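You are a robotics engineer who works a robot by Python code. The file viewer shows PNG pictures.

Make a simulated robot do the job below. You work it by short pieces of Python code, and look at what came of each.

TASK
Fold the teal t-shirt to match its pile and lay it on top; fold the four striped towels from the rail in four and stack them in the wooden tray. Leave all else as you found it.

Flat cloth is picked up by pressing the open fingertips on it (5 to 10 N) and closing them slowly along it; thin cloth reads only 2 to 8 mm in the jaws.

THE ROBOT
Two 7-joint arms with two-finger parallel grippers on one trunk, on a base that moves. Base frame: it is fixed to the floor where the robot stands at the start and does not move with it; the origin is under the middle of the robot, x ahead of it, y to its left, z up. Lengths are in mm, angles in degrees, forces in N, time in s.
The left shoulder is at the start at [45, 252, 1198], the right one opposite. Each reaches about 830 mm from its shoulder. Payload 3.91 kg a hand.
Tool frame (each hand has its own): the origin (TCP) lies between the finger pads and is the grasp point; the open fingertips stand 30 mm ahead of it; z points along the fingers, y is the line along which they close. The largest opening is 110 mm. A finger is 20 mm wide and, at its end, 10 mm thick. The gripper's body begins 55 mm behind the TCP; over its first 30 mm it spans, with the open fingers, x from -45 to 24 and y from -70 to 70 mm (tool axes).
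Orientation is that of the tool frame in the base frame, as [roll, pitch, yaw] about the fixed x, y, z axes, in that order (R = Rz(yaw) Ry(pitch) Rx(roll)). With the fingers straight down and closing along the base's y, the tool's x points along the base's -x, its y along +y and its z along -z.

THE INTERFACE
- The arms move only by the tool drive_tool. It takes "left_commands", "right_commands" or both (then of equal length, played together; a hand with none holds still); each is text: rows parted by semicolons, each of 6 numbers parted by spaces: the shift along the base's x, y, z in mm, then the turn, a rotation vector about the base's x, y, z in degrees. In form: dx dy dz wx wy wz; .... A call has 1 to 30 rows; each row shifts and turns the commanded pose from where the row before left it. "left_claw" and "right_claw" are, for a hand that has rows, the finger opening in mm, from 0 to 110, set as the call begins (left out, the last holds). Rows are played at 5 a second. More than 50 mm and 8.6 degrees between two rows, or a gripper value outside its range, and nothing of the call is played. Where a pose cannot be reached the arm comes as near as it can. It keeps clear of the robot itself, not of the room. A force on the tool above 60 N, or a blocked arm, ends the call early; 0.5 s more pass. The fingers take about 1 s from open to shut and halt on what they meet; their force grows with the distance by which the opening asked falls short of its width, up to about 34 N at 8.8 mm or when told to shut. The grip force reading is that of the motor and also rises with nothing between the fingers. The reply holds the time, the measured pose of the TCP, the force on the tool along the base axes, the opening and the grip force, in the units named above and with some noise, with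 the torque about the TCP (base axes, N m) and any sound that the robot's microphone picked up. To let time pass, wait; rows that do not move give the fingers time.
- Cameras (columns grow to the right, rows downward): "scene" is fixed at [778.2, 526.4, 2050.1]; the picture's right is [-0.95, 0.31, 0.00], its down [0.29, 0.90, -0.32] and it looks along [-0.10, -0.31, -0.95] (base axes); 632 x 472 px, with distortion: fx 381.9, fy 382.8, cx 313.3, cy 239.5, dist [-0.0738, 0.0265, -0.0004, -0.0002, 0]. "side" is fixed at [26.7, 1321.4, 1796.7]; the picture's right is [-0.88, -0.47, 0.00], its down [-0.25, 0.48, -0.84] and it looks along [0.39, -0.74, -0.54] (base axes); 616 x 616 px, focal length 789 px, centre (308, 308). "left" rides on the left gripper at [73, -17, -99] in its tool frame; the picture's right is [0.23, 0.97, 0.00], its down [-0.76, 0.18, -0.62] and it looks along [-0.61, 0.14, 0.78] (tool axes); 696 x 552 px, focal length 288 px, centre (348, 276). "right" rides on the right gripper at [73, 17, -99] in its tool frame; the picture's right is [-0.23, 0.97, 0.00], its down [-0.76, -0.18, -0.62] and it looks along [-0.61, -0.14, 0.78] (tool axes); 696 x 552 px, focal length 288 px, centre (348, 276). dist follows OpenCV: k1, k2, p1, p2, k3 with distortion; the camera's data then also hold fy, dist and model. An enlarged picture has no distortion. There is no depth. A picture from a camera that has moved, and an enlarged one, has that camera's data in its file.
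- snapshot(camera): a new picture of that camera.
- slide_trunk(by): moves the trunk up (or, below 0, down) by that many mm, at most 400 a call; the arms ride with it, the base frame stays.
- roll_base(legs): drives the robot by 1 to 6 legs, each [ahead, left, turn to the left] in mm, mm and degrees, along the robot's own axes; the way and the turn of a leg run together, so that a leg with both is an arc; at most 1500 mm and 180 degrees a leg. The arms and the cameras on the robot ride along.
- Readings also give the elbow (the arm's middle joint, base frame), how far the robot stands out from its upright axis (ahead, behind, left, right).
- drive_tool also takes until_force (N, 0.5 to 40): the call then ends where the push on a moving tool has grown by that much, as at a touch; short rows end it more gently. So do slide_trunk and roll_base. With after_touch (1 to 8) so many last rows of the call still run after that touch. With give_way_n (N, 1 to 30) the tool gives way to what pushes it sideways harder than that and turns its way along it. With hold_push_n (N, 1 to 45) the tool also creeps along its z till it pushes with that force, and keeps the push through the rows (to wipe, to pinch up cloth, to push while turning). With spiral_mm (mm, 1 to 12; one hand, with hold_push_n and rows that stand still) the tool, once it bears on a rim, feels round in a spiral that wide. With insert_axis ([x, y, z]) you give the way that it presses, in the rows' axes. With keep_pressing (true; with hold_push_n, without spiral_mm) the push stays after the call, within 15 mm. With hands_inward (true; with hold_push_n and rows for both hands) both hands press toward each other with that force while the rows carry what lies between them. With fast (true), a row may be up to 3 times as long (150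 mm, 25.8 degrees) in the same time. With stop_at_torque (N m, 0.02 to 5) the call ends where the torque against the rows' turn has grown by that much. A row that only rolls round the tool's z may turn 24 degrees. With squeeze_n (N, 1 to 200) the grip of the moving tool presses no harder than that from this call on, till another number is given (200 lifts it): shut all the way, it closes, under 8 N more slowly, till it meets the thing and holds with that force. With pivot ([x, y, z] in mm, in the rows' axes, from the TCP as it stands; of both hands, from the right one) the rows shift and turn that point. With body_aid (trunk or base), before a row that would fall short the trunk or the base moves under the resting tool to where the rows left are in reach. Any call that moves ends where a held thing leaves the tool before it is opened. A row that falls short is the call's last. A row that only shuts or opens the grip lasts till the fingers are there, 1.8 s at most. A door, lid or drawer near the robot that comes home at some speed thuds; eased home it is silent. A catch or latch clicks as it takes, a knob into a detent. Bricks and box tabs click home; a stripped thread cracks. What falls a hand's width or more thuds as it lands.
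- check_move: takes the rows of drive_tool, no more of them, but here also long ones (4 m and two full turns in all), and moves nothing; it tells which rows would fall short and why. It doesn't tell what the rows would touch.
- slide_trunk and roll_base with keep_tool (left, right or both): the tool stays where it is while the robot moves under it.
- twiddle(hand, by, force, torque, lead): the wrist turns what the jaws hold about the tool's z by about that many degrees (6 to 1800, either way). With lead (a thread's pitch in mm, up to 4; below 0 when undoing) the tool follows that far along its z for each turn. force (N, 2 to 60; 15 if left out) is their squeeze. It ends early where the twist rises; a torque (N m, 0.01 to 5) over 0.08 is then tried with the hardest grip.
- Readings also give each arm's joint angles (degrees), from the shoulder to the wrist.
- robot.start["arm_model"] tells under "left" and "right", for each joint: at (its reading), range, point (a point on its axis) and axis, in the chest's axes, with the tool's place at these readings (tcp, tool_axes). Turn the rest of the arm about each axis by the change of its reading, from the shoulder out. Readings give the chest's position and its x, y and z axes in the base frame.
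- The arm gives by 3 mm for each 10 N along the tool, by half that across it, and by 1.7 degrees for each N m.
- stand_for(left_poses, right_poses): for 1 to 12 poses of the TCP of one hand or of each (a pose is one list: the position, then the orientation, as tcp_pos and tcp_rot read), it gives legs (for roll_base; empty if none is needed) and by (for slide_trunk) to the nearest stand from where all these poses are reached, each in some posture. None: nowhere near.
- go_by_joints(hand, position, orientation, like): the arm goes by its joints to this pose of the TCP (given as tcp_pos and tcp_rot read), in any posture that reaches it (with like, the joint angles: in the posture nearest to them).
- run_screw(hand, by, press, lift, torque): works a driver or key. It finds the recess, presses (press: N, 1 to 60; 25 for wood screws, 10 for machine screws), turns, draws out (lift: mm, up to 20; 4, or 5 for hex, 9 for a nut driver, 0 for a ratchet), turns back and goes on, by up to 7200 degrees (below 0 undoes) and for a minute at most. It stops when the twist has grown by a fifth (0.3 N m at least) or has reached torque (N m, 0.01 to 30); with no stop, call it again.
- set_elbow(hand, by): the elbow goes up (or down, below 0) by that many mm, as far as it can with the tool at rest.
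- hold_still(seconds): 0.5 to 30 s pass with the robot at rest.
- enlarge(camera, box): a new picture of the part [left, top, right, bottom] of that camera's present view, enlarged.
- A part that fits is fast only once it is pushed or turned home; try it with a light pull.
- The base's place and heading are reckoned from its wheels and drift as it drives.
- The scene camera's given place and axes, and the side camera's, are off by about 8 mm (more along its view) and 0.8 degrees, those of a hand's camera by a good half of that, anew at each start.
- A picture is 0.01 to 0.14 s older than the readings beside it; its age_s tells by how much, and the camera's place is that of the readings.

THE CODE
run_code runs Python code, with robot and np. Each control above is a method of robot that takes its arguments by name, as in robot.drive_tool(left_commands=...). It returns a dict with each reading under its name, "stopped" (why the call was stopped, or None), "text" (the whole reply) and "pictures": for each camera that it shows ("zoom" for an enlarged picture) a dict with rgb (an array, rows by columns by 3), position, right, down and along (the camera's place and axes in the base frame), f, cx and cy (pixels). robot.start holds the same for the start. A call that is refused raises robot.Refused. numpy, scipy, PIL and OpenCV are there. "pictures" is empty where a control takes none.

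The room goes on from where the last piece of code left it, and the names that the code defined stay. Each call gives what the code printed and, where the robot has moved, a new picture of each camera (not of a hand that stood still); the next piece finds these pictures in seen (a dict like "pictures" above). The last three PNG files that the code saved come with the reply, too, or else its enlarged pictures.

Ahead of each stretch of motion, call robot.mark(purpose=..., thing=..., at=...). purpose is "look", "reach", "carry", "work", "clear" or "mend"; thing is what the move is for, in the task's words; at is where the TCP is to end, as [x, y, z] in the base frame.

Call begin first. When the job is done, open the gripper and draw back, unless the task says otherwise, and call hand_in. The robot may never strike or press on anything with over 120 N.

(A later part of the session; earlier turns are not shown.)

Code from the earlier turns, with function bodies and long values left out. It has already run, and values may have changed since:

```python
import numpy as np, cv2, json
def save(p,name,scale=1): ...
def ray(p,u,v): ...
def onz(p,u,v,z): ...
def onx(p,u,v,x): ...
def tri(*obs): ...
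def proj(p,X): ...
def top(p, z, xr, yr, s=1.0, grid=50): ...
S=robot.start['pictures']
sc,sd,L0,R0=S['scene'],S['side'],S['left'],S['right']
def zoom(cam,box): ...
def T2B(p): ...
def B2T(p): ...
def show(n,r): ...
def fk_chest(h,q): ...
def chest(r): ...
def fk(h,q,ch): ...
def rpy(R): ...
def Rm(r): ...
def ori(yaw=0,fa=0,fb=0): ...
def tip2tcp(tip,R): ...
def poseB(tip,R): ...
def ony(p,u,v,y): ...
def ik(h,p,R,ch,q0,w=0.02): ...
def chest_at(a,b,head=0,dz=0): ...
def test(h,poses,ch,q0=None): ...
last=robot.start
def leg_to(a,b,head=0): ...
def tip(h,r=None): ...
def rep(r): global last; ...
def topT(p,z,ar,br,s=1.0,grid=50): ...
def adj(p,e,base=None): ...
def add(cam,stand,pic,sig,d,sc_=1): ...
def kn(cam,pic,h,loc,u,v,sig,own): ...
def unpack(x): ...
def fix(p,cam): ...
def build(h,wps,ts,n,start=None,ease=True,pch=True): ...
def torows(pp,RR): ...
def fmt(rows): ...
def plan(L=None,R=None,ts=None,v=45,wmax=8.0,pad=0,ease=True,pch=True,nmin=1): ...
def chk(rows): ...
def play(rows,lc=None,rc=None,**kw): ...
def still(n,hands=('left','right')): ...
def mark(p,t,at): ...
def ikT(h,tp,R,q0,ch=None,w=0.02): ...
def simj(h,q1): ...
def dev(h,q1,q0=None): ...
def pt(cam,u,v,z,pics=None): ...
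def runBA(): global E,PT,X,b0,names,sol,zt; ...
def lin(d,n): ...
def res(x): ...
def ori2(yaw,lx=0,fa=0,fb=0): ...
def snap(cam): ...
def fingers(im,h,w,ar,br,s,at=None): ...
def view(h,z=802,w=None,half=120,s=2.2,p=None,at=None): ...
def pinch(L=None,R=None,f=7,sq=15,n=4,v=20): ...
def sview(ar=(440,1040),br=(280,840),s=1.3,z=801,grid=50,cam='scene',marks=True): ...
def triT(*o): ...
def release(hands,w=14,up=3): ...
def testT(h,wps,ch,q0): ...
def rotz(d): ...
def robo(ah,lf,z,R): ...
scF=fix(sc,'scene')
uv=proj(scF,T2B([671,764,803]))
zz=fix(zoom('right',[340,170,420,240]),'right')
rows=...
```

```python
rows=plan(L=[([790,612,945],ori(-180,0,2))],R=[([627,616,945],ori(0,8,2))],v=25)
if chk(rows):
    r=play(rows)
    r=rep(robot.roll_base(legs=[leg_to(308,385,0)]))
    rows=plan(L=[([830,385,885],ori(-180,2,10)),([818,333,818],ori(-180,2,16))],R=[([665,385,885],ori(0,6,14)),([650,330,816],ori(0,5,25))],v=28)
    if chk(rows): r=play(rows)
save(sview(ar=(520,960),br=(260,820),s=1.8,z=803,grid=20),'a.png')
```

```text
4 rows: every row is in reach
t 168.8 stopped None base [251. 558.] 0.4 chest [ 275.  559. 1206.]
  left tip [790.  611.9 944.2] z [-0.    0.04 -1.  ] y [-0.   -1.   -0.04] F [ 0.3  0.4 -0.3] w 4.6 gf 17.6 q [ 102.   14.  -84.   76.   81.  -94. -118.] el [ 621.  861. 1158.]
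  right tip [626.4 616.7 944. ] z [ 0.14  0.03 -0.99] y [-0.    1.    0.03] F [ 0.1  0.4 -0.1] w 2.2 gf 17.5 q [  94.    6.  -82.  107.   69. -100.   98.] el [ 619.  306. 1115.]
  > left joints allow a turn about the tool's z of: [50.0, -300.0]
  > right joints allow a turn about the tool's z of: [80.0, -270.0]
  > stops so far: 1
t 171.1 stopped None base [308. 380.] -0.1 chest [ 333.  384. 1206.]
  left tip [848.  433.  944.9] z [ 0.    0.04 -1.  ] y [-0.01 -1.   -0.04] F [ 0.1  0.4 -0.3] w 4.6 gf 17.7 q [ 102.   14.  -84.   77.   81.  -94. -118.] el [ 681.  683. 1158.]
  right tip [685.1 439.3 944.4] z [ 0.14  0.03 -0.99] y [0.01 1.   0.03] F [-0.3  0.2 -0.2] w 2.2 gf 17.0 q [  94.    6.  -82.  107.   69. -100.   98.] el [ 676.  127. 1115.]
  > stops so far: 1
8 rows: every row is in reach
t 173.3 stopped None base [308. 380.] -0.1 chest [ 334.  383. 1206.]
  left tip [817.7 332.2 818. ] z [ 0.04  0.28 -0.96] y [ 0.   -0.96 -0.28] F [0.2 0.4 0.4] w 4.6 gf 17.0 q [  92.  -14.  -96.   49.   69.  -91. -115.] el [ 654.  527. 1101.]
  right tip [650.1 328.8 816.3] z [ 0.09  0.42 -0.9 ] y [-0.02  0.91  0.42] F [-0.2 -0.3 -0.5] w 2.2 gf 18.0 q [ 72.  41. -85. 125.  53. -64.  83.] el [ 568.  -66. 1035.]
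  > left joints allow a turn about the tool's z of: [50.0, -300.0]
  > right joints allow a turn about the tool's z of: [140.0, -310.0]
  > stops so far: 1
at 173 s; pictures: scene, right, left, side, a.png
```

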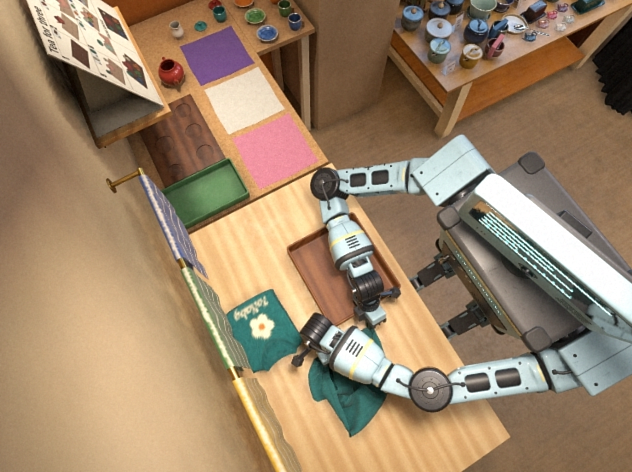

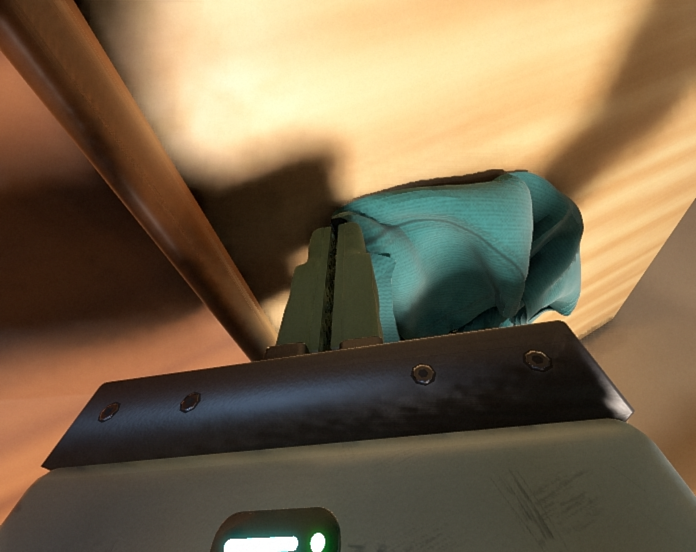

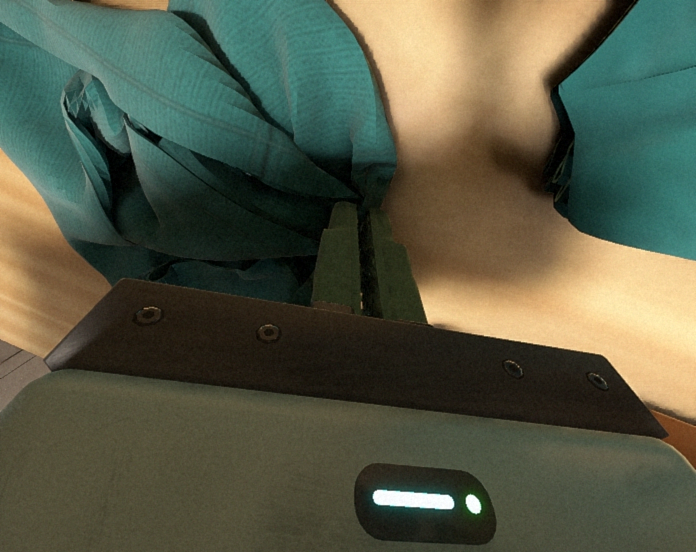

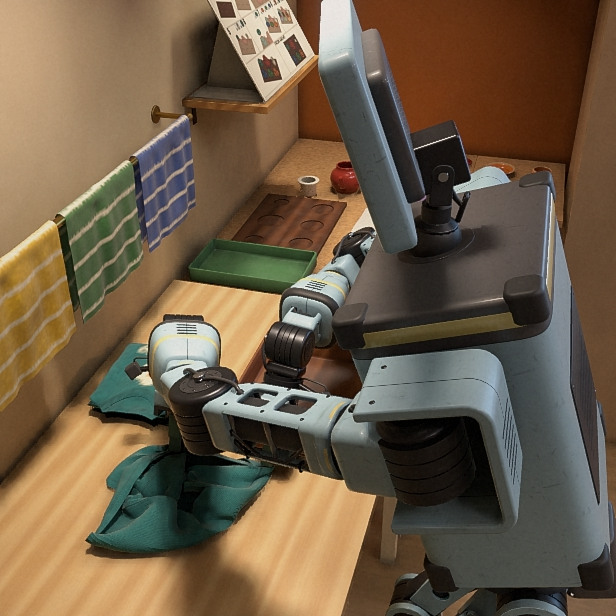

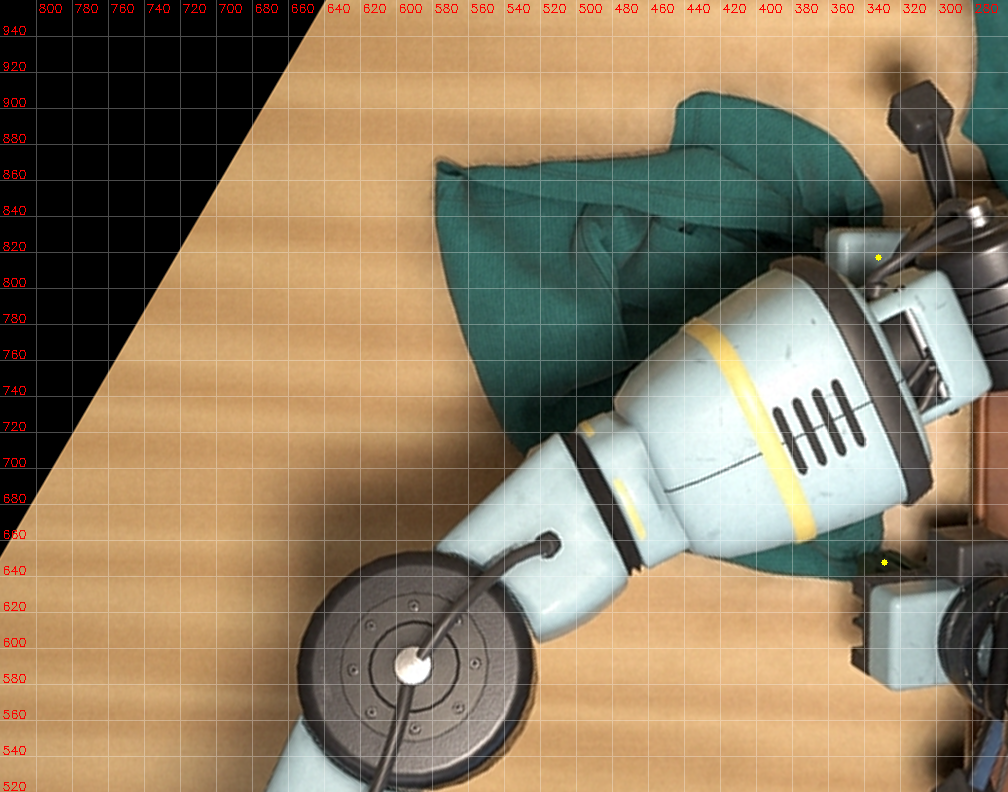

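```python
r=play(still(3,('left',)),30)
rows=plan(L=[([818,336,850],ori(-175,2,12)),([800,470,930],ori(-140,4,4)),([720,660,960],ori(-100,10,0))],v=45)
if chk(rows): r=play(rows)
save(sview(ar=(560,960),br=(260,660),s=2.4,z=810,grid=20),'a.png')
save(zoom('side',[70,420,290,580]),'b.png',1.5)
```

```text
t 174.5 stopped None base [308. 380.] -0.1 chest [ 334.  383. 1206.]
  left tip [818.1 332.  817.9] z [ 0.04  0.28 -0.96] y [ 0.   -0.96 -0.28] F [ 0.5 -0.1  0.5] w 29.7 gf 0.1 q [  92.  -14.  -96.   48.   69.  -91. -115.] el [ 654.  527. 1101.]
  right tip [650.2 328.8 816.4] z [ 0.09  0.42 -0.9 ] y [-0.02  0.91  0.42] F [-0.3 -0.3 -0.5] w 2.2 gf 17.4 q [ 72.  41. -85. 125.  53. -64.  83.] el [ 568.  -65. 1035.]
  > left joints allow a turn about the tool's z of: [50.0, -300.0]
  > stops so far: 1
12 rows: every row is in reach
t 177.5 stopped None base [308. 380.] -0.1 chest [ 334.  383. 1206.]
  left tip [719.8 660.4 960.2] z [ 0.18 -0.   -0.98] y [ 0.97 -0.17  0.17] F [0.3 0.  0.2] w 29.7 gf 0.0 q [ 90.  64. -73. 129.  75. -91. -37.] el [ 518.  922. 1152.]
  right tip [650.2 328.7 816.3] z [ 0.09  0.42 -0.9 ] y [-0.02  0.91  0.42] F [ 0.1 -0.1 -0.6] w 2.2 gf 17.9 q [ 72.  41. -85. 125.  53. -64.  83.] el [ 568.  -65. 1036.]
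  > left joints allow a turn about the tool's z of: [130.0, -210.0]
  > stops so far: 1
at 178 s; pictures: scene, left, side, a.png, b.png
```

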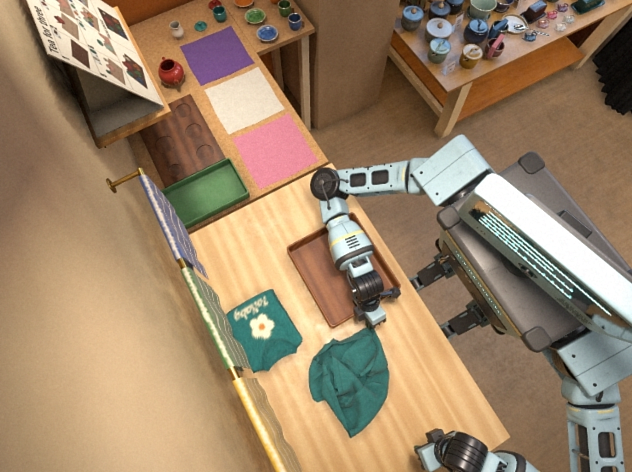

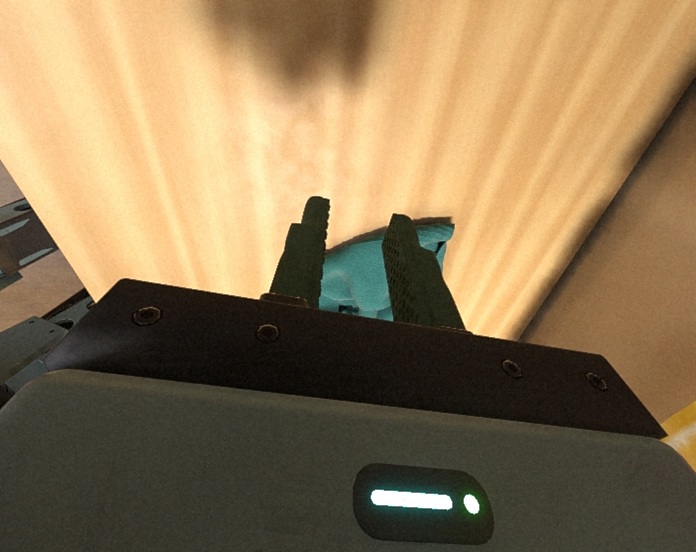

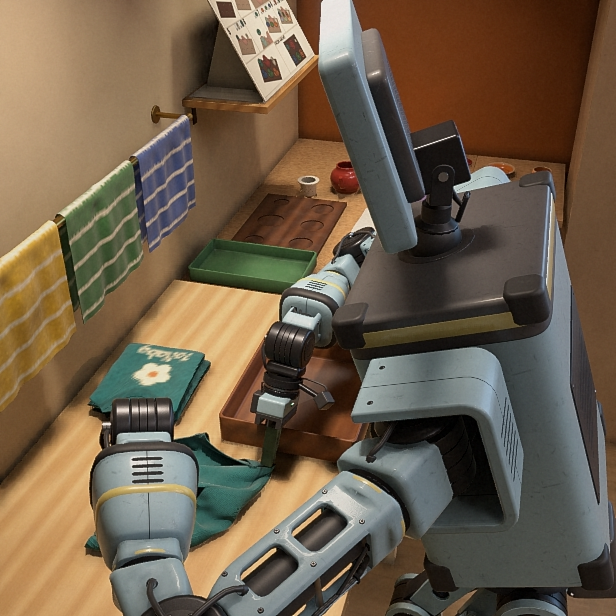

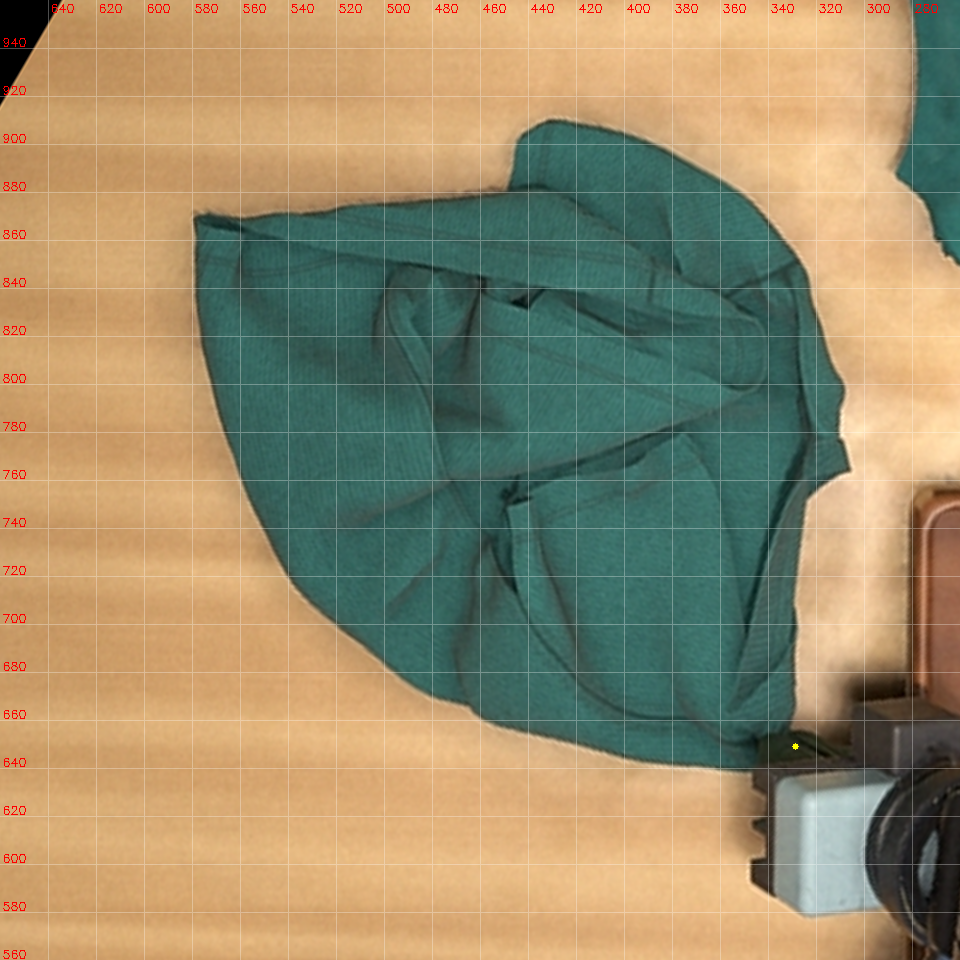

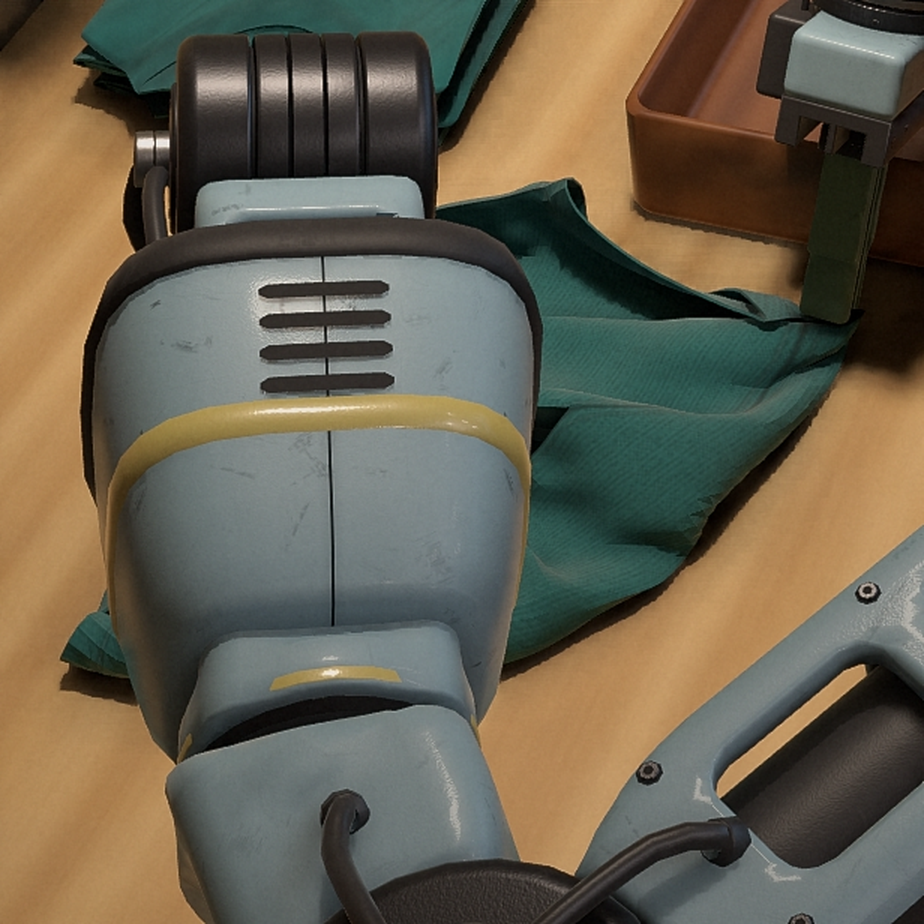

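```python
rep(last)
save(sview((560,1000),(240,680),2.0),'a.png')
save(zoom('side',[200,200,500,500]),'b.png')
save(snap('left'),'c.png',1.3)
```

```text
t 177.5 stopped None base [308. 380.] -0.1 chest [ 334.  383. 1206.]
  left tip [719.8 660.4 960.2] z [ 0.18 -0.   -0.98] y [ 0.97 -0.17  0.17] F [0.3 0.  0.2] w 29.7 gf 0.0 q [ 90.  64. -73. 129.  75. -91. -37.] el [ 518.  922. 1152.]
  right tip [650.2 328.7 816.3] z [ 0.09  0.42 -0.9 ] y [-0.02  0.91  0.42] F [ 0.1 -0.1 -0.6] w 2.2 gf 17.9 q [ 72.  41. -85. 125.  53. -64.  83.] el [ 568.  -65. 1036.]
  > left joints allow a turn about the tool's z of: [130.0, -210.0]
  > stops so far: 1
at 178 s; pictures: a.png, b.png, c.png
```

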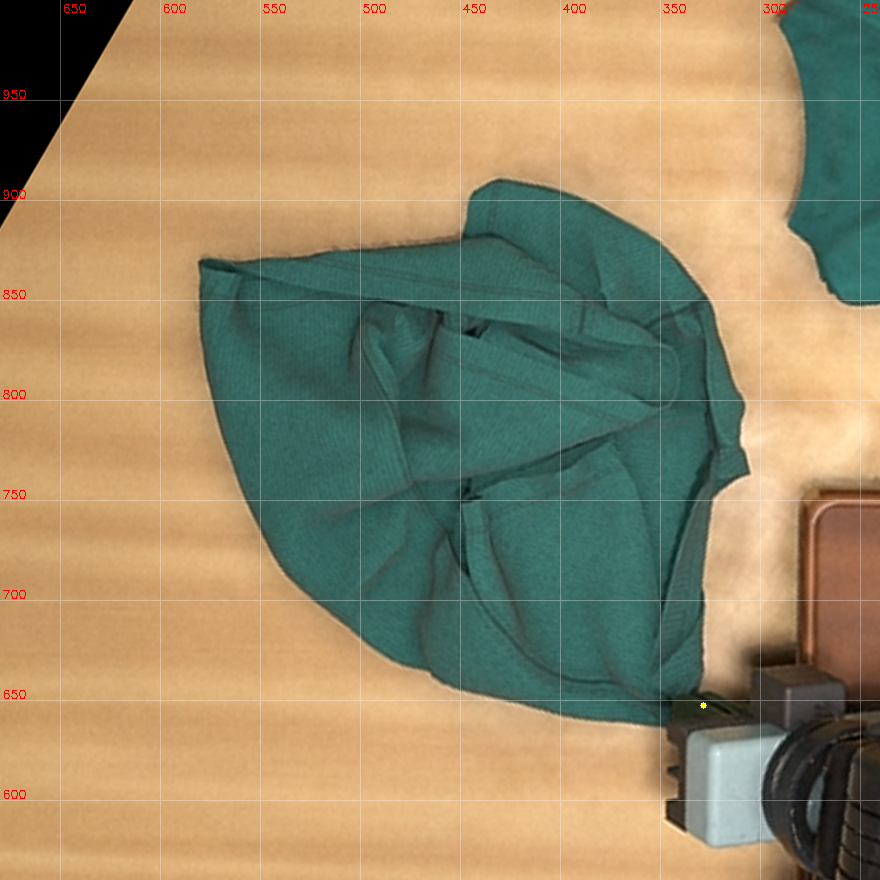

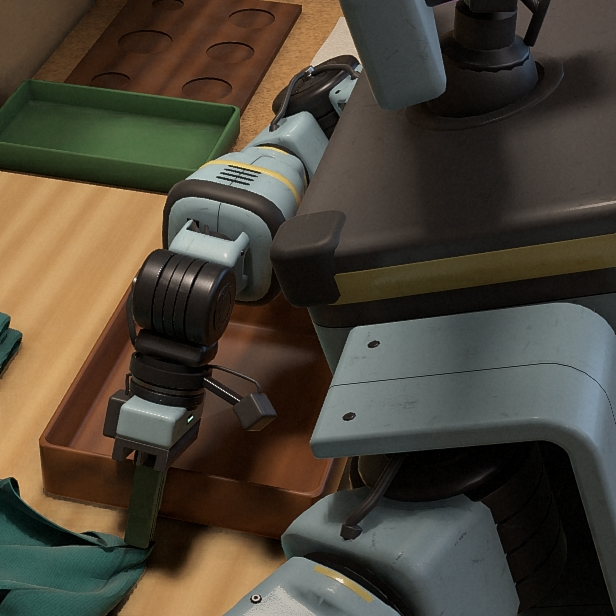

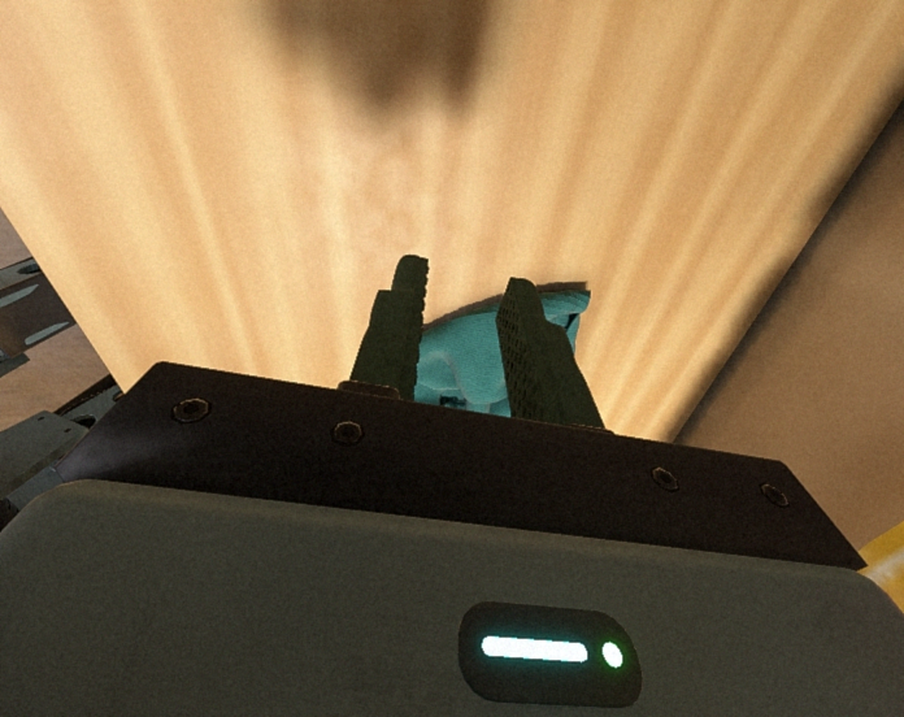

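```python
save(robot.snapshot(camera='scene')['pictures']['scene'],'a.png',1.8)
save(S['scene'],'b.png',1.8)
save(robot.snapshot(camera='side')['pictures']['side'],'c.png',1.6)
```

```text
at 178 s; pictures: a.png, b.png, c.png
```

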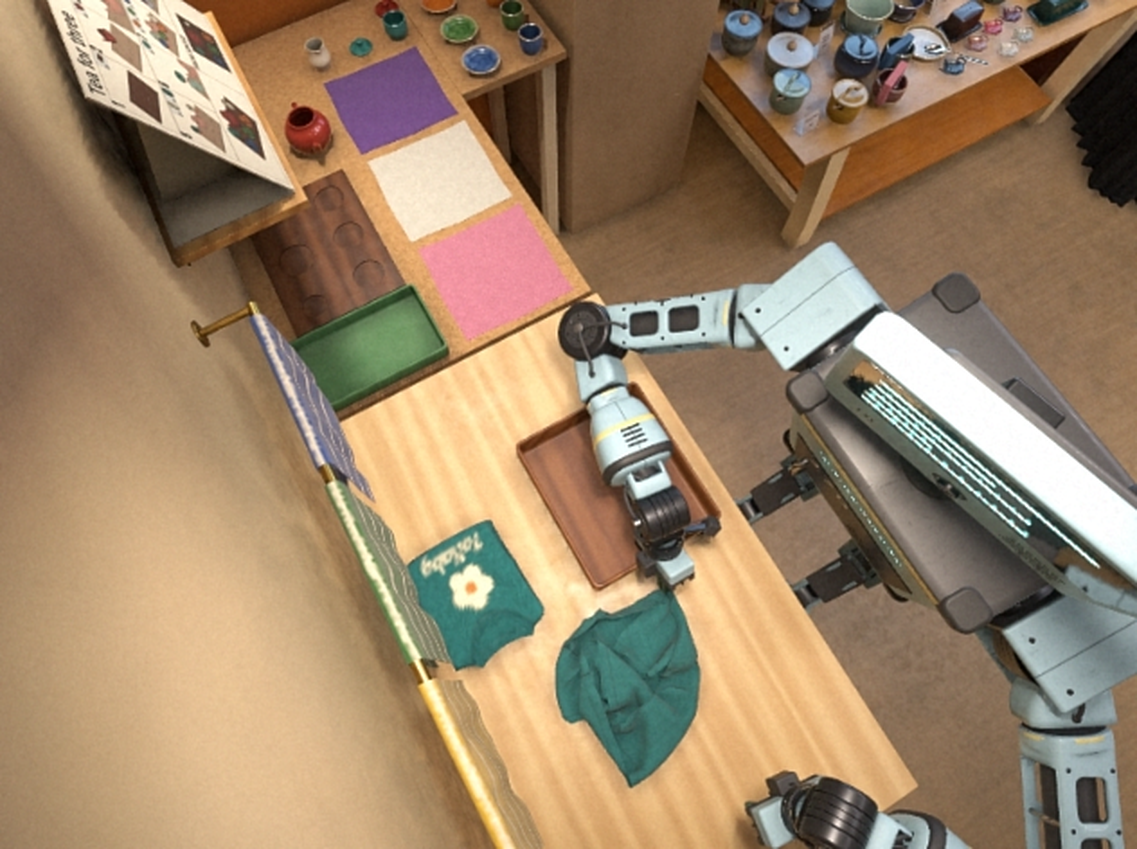

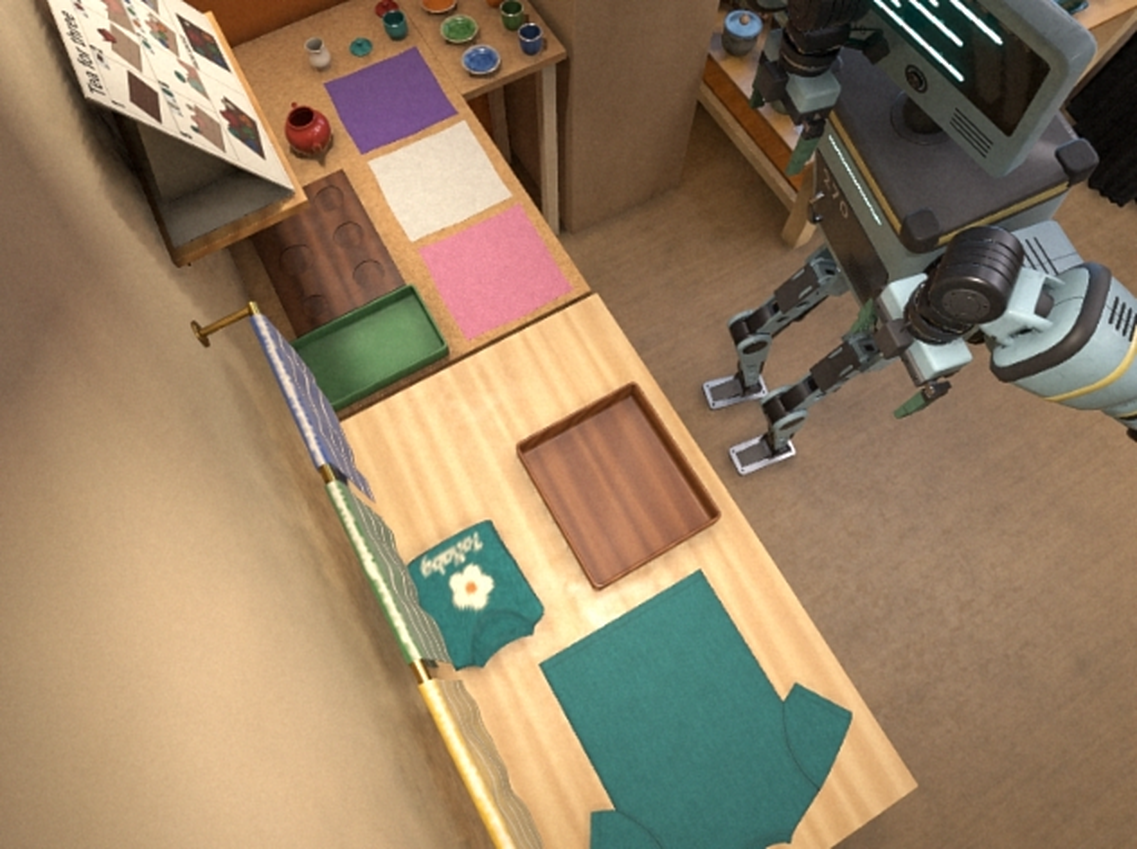

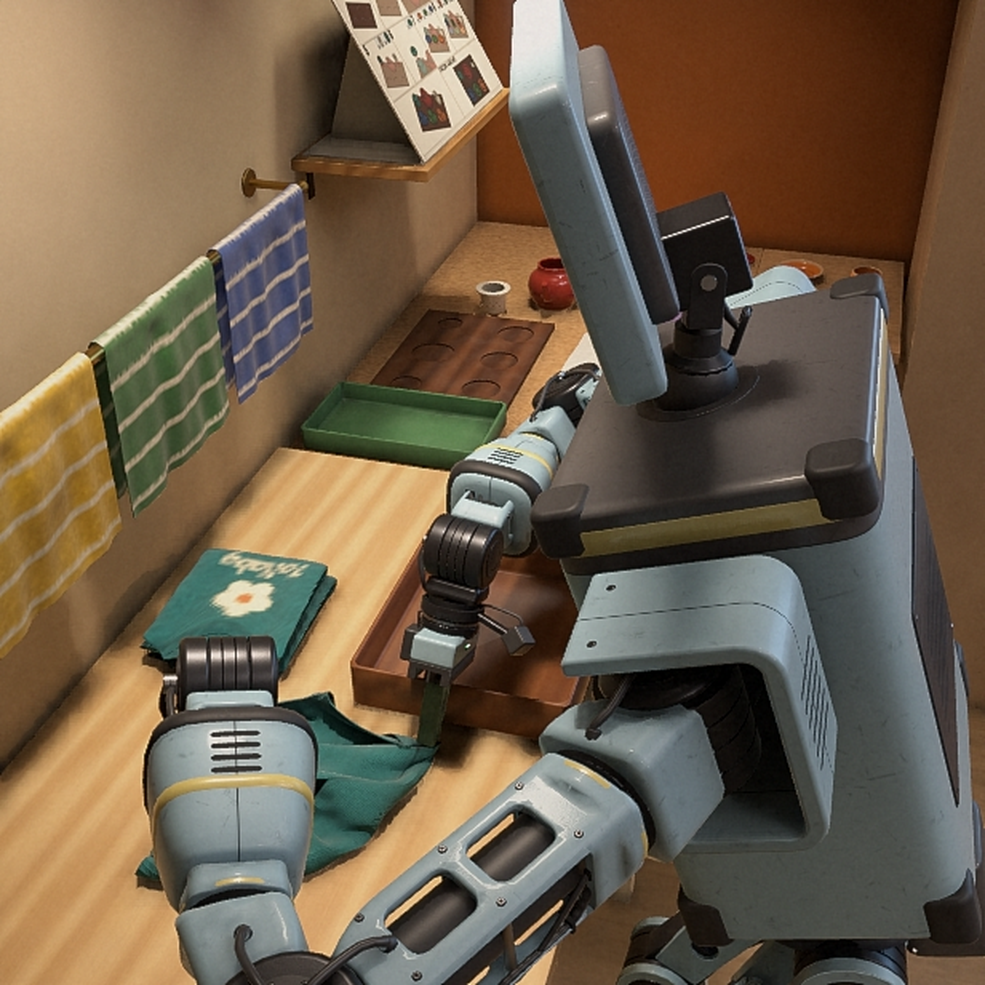

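```python
save(snap('right'),'a.png',1.5)
save(sview((610,800),(280,470),5.0,grid=20),'b.png')
save(zoom('side',[150,400,310,560]),'c.png',1.5)
```

```text
at 178 s; pictures: a.png, b.png, c.png
```

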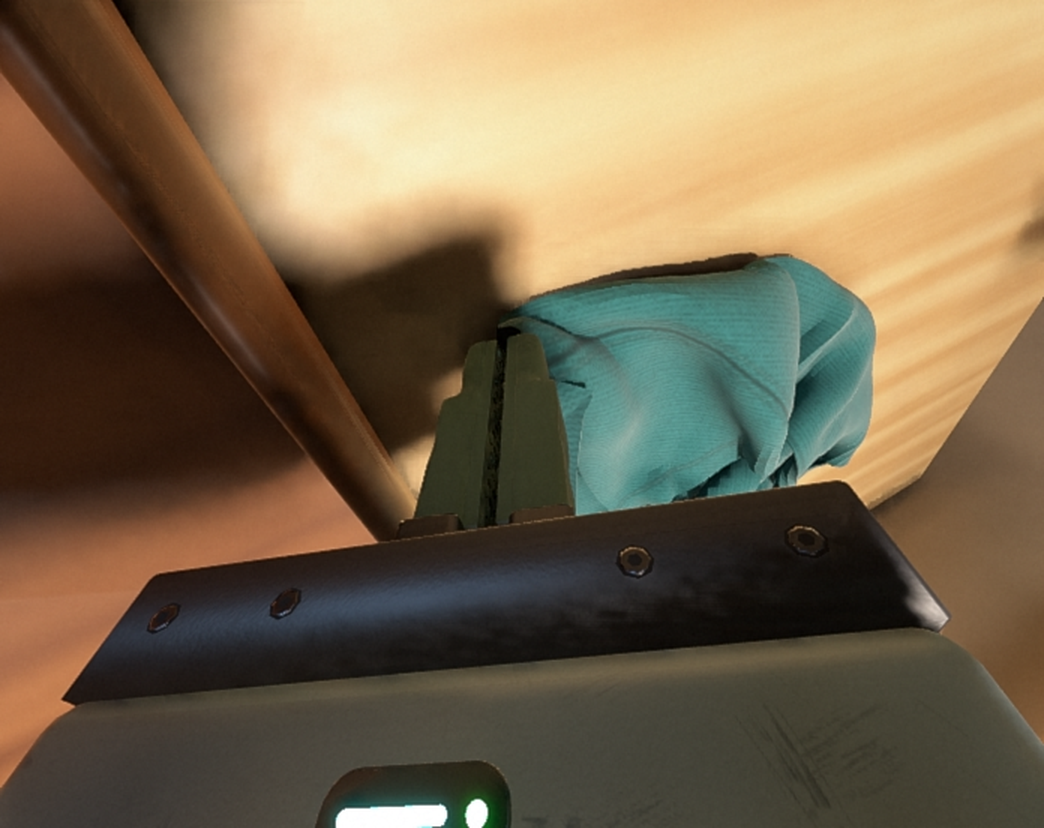

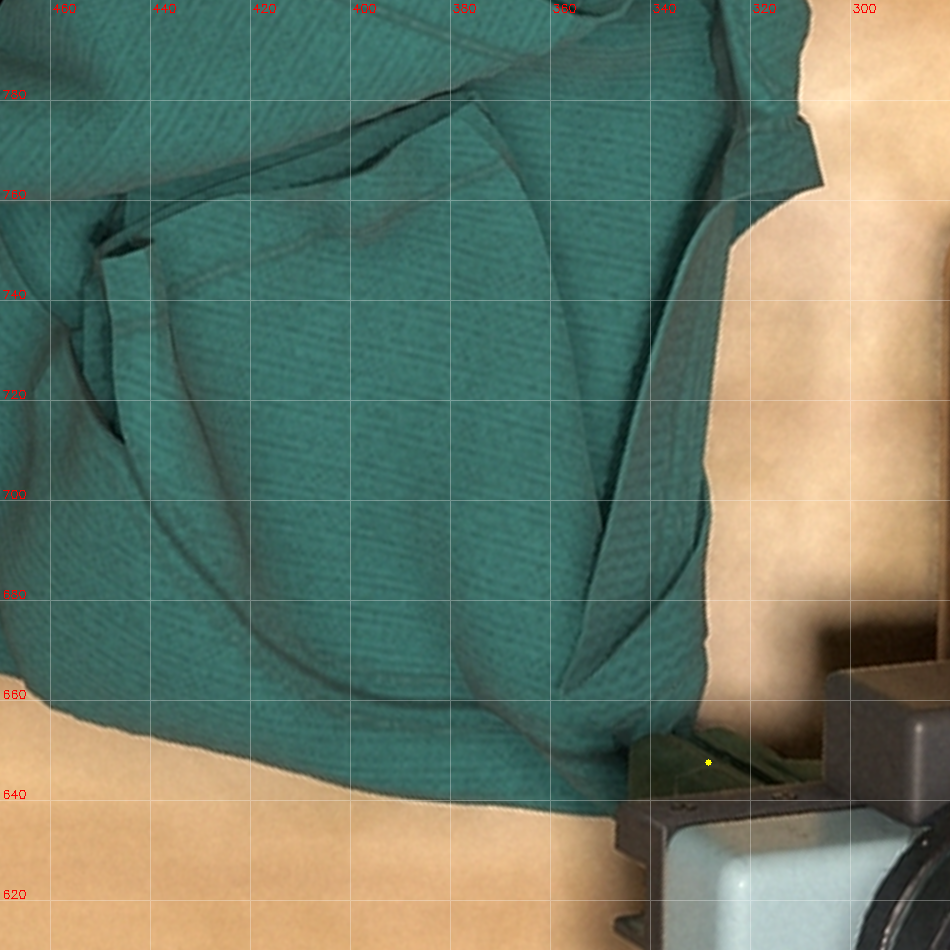

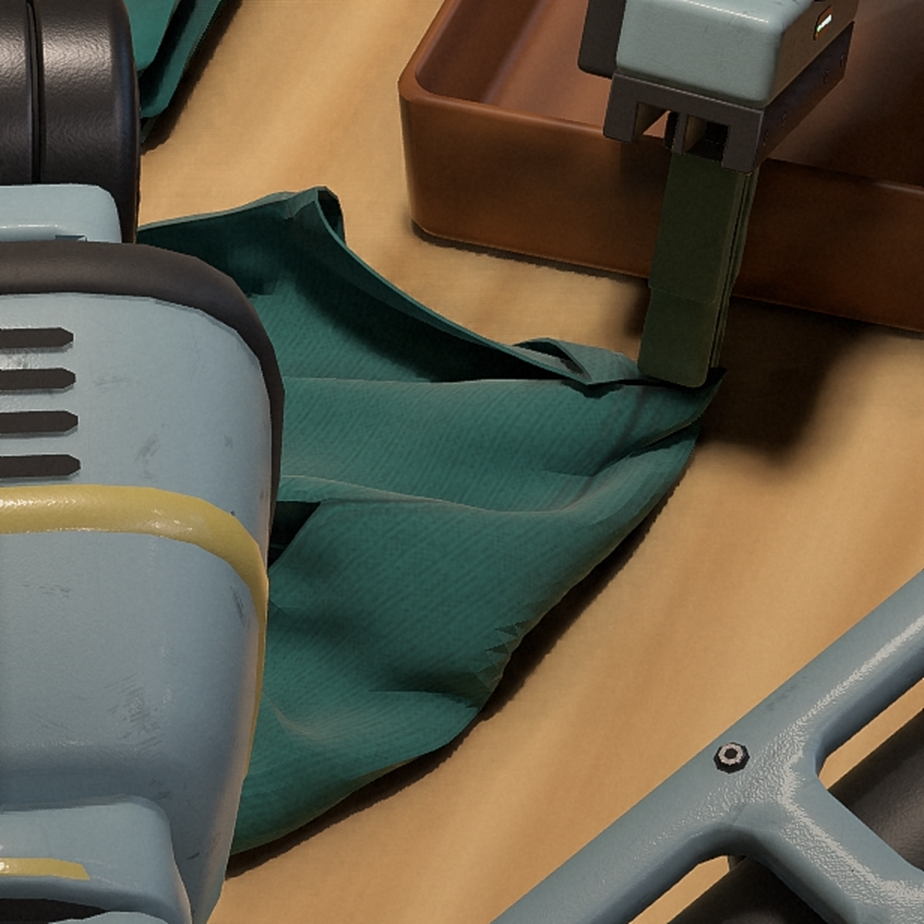

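```python
save(sview((750,930),(270,450),5.0,z=803,grid=20),'a.png')
# reach tests for the hang and lay-down
qL=last['left_joint angles'];qR=last['right_joint angles']
for bb in (380,450):
    ch=chest_at(308,bb);print('base',bb)
    for yaw in (-180,0):
        print('yaw',yaw)
        q=qL
        q=testT('left',[((790,500,900),ori((yaw-100)/2,10)),((850,335,801),ori(yaw,5)),((850,450,1050),ori(yaw,25)),((855,770,1270),ori(yaw,45)),((855,550,1040),ori(yaw,25)),((855,325,808),ori(yaw,5))],ch,qL)
    testT('right',[((620,450,1050),ori(0,5,45)),((580,770,1270),ori(0,5,70)),((580,550,1040),ori(0,5,45)),((580,325,812),ori(0,5,25))],ch,qR)
print(robot.start['arm_model']['left'])
```

```text
base 380
yaw -180
  left [790 500 900] err 0.0 [ 93.  33. -84. 107.  66. -88. -66.] elbow [ 638.  787. 1117.] d 428
  left [850 335 801] err 0.0 [  89.   -3.  -90.   57.   68.  -78. -117.] elbow [ 663.  586. 1083.] d 590
  left [ 850  450 1050] err 0.0 [ 109.   24.  -80.  103.   67.  -94. -104.] elbow [ 669.  741. 1197.] d 446
  left [ 855  770 1270] err 0.0 [ 121.   66.  -63.  105.   77.  -90. -144.] elbow [ 505.  926. 1243.] d 437
  left [ 855  550 1040] err 0.0 [ 105.   40.  -77.  109.   66.  -91. -113.] elbow [ 627.  822. 1181.] d 419
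  left [855 325 808] err 0.0 [  88.   -5.  -85.   54.   64.  -80. -120.] elbow [ 659.  573. 1078.] d 597
yaw 0
  left [790 500 900] err 0.0 [ 85.  31. -73. 107.  61. -96.  20.] elbow [ 628.  780. 1079.] d 428
  left [850 335 801] err 0.0 [ 80.  -4. -73.  57.  51. -86.  58.] elbow [ 644.  580. 1044.] d 590
  left [ 850  450 1050] err 0.0 [  94.   19.  -61.  103.   53. -108.   68.] elbow [ 667.  716. 1122.] d 446
  left [ 855  770 1270] err 0.0 [ 102.   59.  -36.  105.   68. -101.   32.] elbow [ 542.  907. 1198.] d 437
  left [ 855  550 1040] err 0.0 [  88.   34.  -55.  109.   55. -105.   59.] elbow [ 630.  796. 1107.] d 419
  left [855 325 808] err 0.0 [ 80.  -7. -69.  54.  48. -88.  55.] elbow [ 641.  564. 1044.] d 597
  right [ 620  450 1050] err 0.0 [ 88.  25. -68. 135.  68. -70. 104.] elbow [ 647.   11. 1090.] d 300
  right [ 580  770 1270] err 0.0 [116. -23. -69.  87.  61. -46. 121.] elbow [ 645.  284. 1242.] d 506
  right [ 580  550 1040] err 0.0 [107.   8. -88. 127.  59. -57. 127.] elbow [ 686.  112. 1181.] d 339
  right [580 325 812] err 0.0 [  94.   38. -118.  135.   39.  -53.  112.] elbow [ 618.  -55. 1109.] d 299
base 450
yaw -180
  left [790 500 900] err 0.0 [ 94.  21. -85. 101.  66. -90. -61.] elbow [ 663.  796. 1115.] d 455
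  left [850 335 801] err 0.0 [  89.  -19.  -89.   35.   68.  -76. -123.] elbow [ 638.  566. 1091.] d 628
  left [ 850  450 1050] err 0.0 [ 106.   12.  -77.   94.   62.  -98. -103.] elbow [ 684.  742. 1183.] d 479
  left [ 855  770 1270] err 0.0 [ 117.   57.  -57.  109.   72.  -96. -135.] elbow [ 550.  968. 1241.] d 420
  left [ 855  550 1040] err 0.0 [ 102.   28.  -73.  105.   62.  -97. -109.] elbow [ 659.  831. 1164.] d 438
  left [855 325 808] err 0.4 [  89.  -23.  -87.   28.   67.  -76. -127.] elbow [ 629.  544. 1097.] d 636
yaw 0
  left [790 500 900] err 0.0 [ 86.  20. -75. 101.  59. -98.  24.] elbow [ 650.  788. 1073.] d 455
  left [850 335 801] err 0.0 [ 84. -20. -74.  35.  52. -80.  54.] elbow [ 629.  563. 1073.] d 628
  left [ 850  450 1050] err 0.0 [  96.    9.  -65.   94.   51. -107.   71.] elbow [ 679.  724. 1132.] d 479
  left [ 855  770 1270] err 0.0 [ 105.   51.  -39.  109.   64. -106.   41.] elbow [ 580.  947. 1203.] d 420
  left [ 855  550 1040] err 0.0 [  91.   23.  -59.  105.   52. -107.   64.] elbow [ 657.  809. 1110.] d 438
  left [855 325 808] err 0.5 [ 89. -23. -84.  28.  64. -76.  53.] elbow [ 629.  544. 1095.] d 636
  right [ 620  450 1050] err 0.0 [ 87.  41. -65. 142.  76. -65.  97.] elbow [ 607.    2. 1106.] d 268
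  right [ 580  770 1270] err 0.0 [106. -16. -61. 103.  57. -59. 119.] elbow [ 666.  315. 1191.] d 447
  right [ 580  550 1040] err 0.0 [ 94.  19. -78. 138.  60. -67. 118.] elbow [ 665.  115. 1115.] d 288
  right [580 325 812] err 0.0 [  79.   57. -102.  139.   45.  -54.   89.] elbow [ 526.  -65. 1086.] d 283
{'at': [16.06, 123.7, 43.06, 116.65, -41.89, 102.77, -132.87], 'range': [[-66.0, 170.0], [-23.0, 147.0], [-147.0, 147.0], [2.0, 144.0], [-164.0, 164.0], [-115.0, 115.0], [-172.0, 172.0]], 'point': [[20.0, 182.0, 0.0], [20.0, 252.0, 0.0], [4.7, 335.1, 53.2], [-14.7, 517.5, 199.9], [43.1, 464.8, 266.5], [159.3, 316.1, 356.2], [177.7, 316.3, 304.4]], 'axis': [[0.0, -1.0, 0.0], [0.961, 0.0, 0.2766], [0.1535, -0.832, -0.5332], [0.8243, 0.4054, -0.3952], [-0.5559, 0.7118, -0.4294], [0.6852, 0.6848, 0.248], [-0.336, -0.0049, 0.9419]], 'slides': [False, False, False, False, False, False, False], 'tcp': [223.1, 317.0, 177.2], 'tool_axes': [[-0.9418, -0.0062, -0.336], [-0.0074, 1.0, 0.0025], [0.336, 0.0049, -0.9419]]}
at 178 s; pictures: a.png
```

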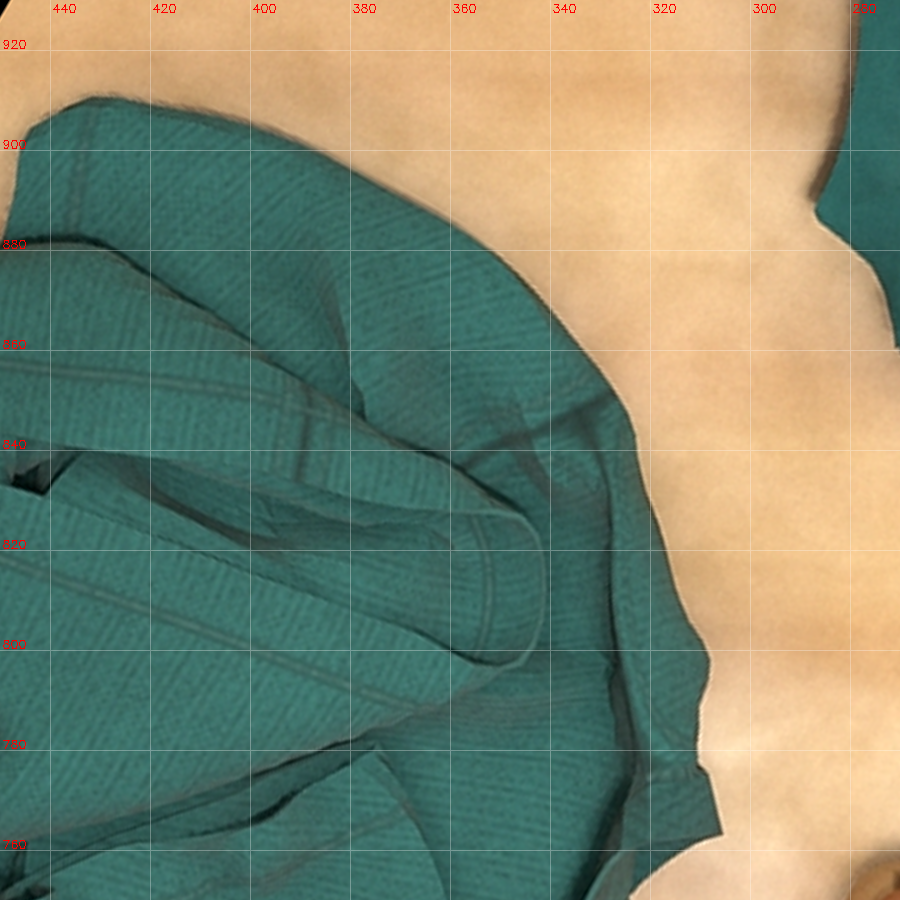

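```python
mark('mend','teal t-shirt',(858,339,830))
rows=plan(L=[((815,450,915),ori(-145,8)),((858,339,822),ori(-170,3))])
if chk(rows):
    play(rows,lc=26)
    save(view('left',803,half=80,s=5,at=None),'a.png')
    save(snap('left'),'b.png',1.3)
```

```text
11 rows: every row is in reach
t 180.4 stopped None base [308. 380.] -0.1 chest [ 333.  383. 1207.]
  left tip [858.5 338.3 822. ] z [ 0.06  0.   -1.  ] y [ 0.17 -0.99  0.01] F [0.3 0.1 0.2] w 25.5 gf 0.0 q [  91.   -4.  -88.   54.   70.  -80. -111.] el [ 665.  583. 1095.]
  right tip [650.2 329.1 816.5] z [ 0.09  0.42 -0.9 ] y [-0.02  0.91  0.42] F [-0.3 -0.3 -0.3] w 2.2 gf 17.9 q [ 72.  41. -85. 125.  53. -64.  83.] el [ 568.  -64. 1036.]
  > left joints allow a turn about the tool's z of: [60.0, -300.0]
  > stops so far: 1
at 181 s; pictures: scene, left, side, a.png, b.png
```

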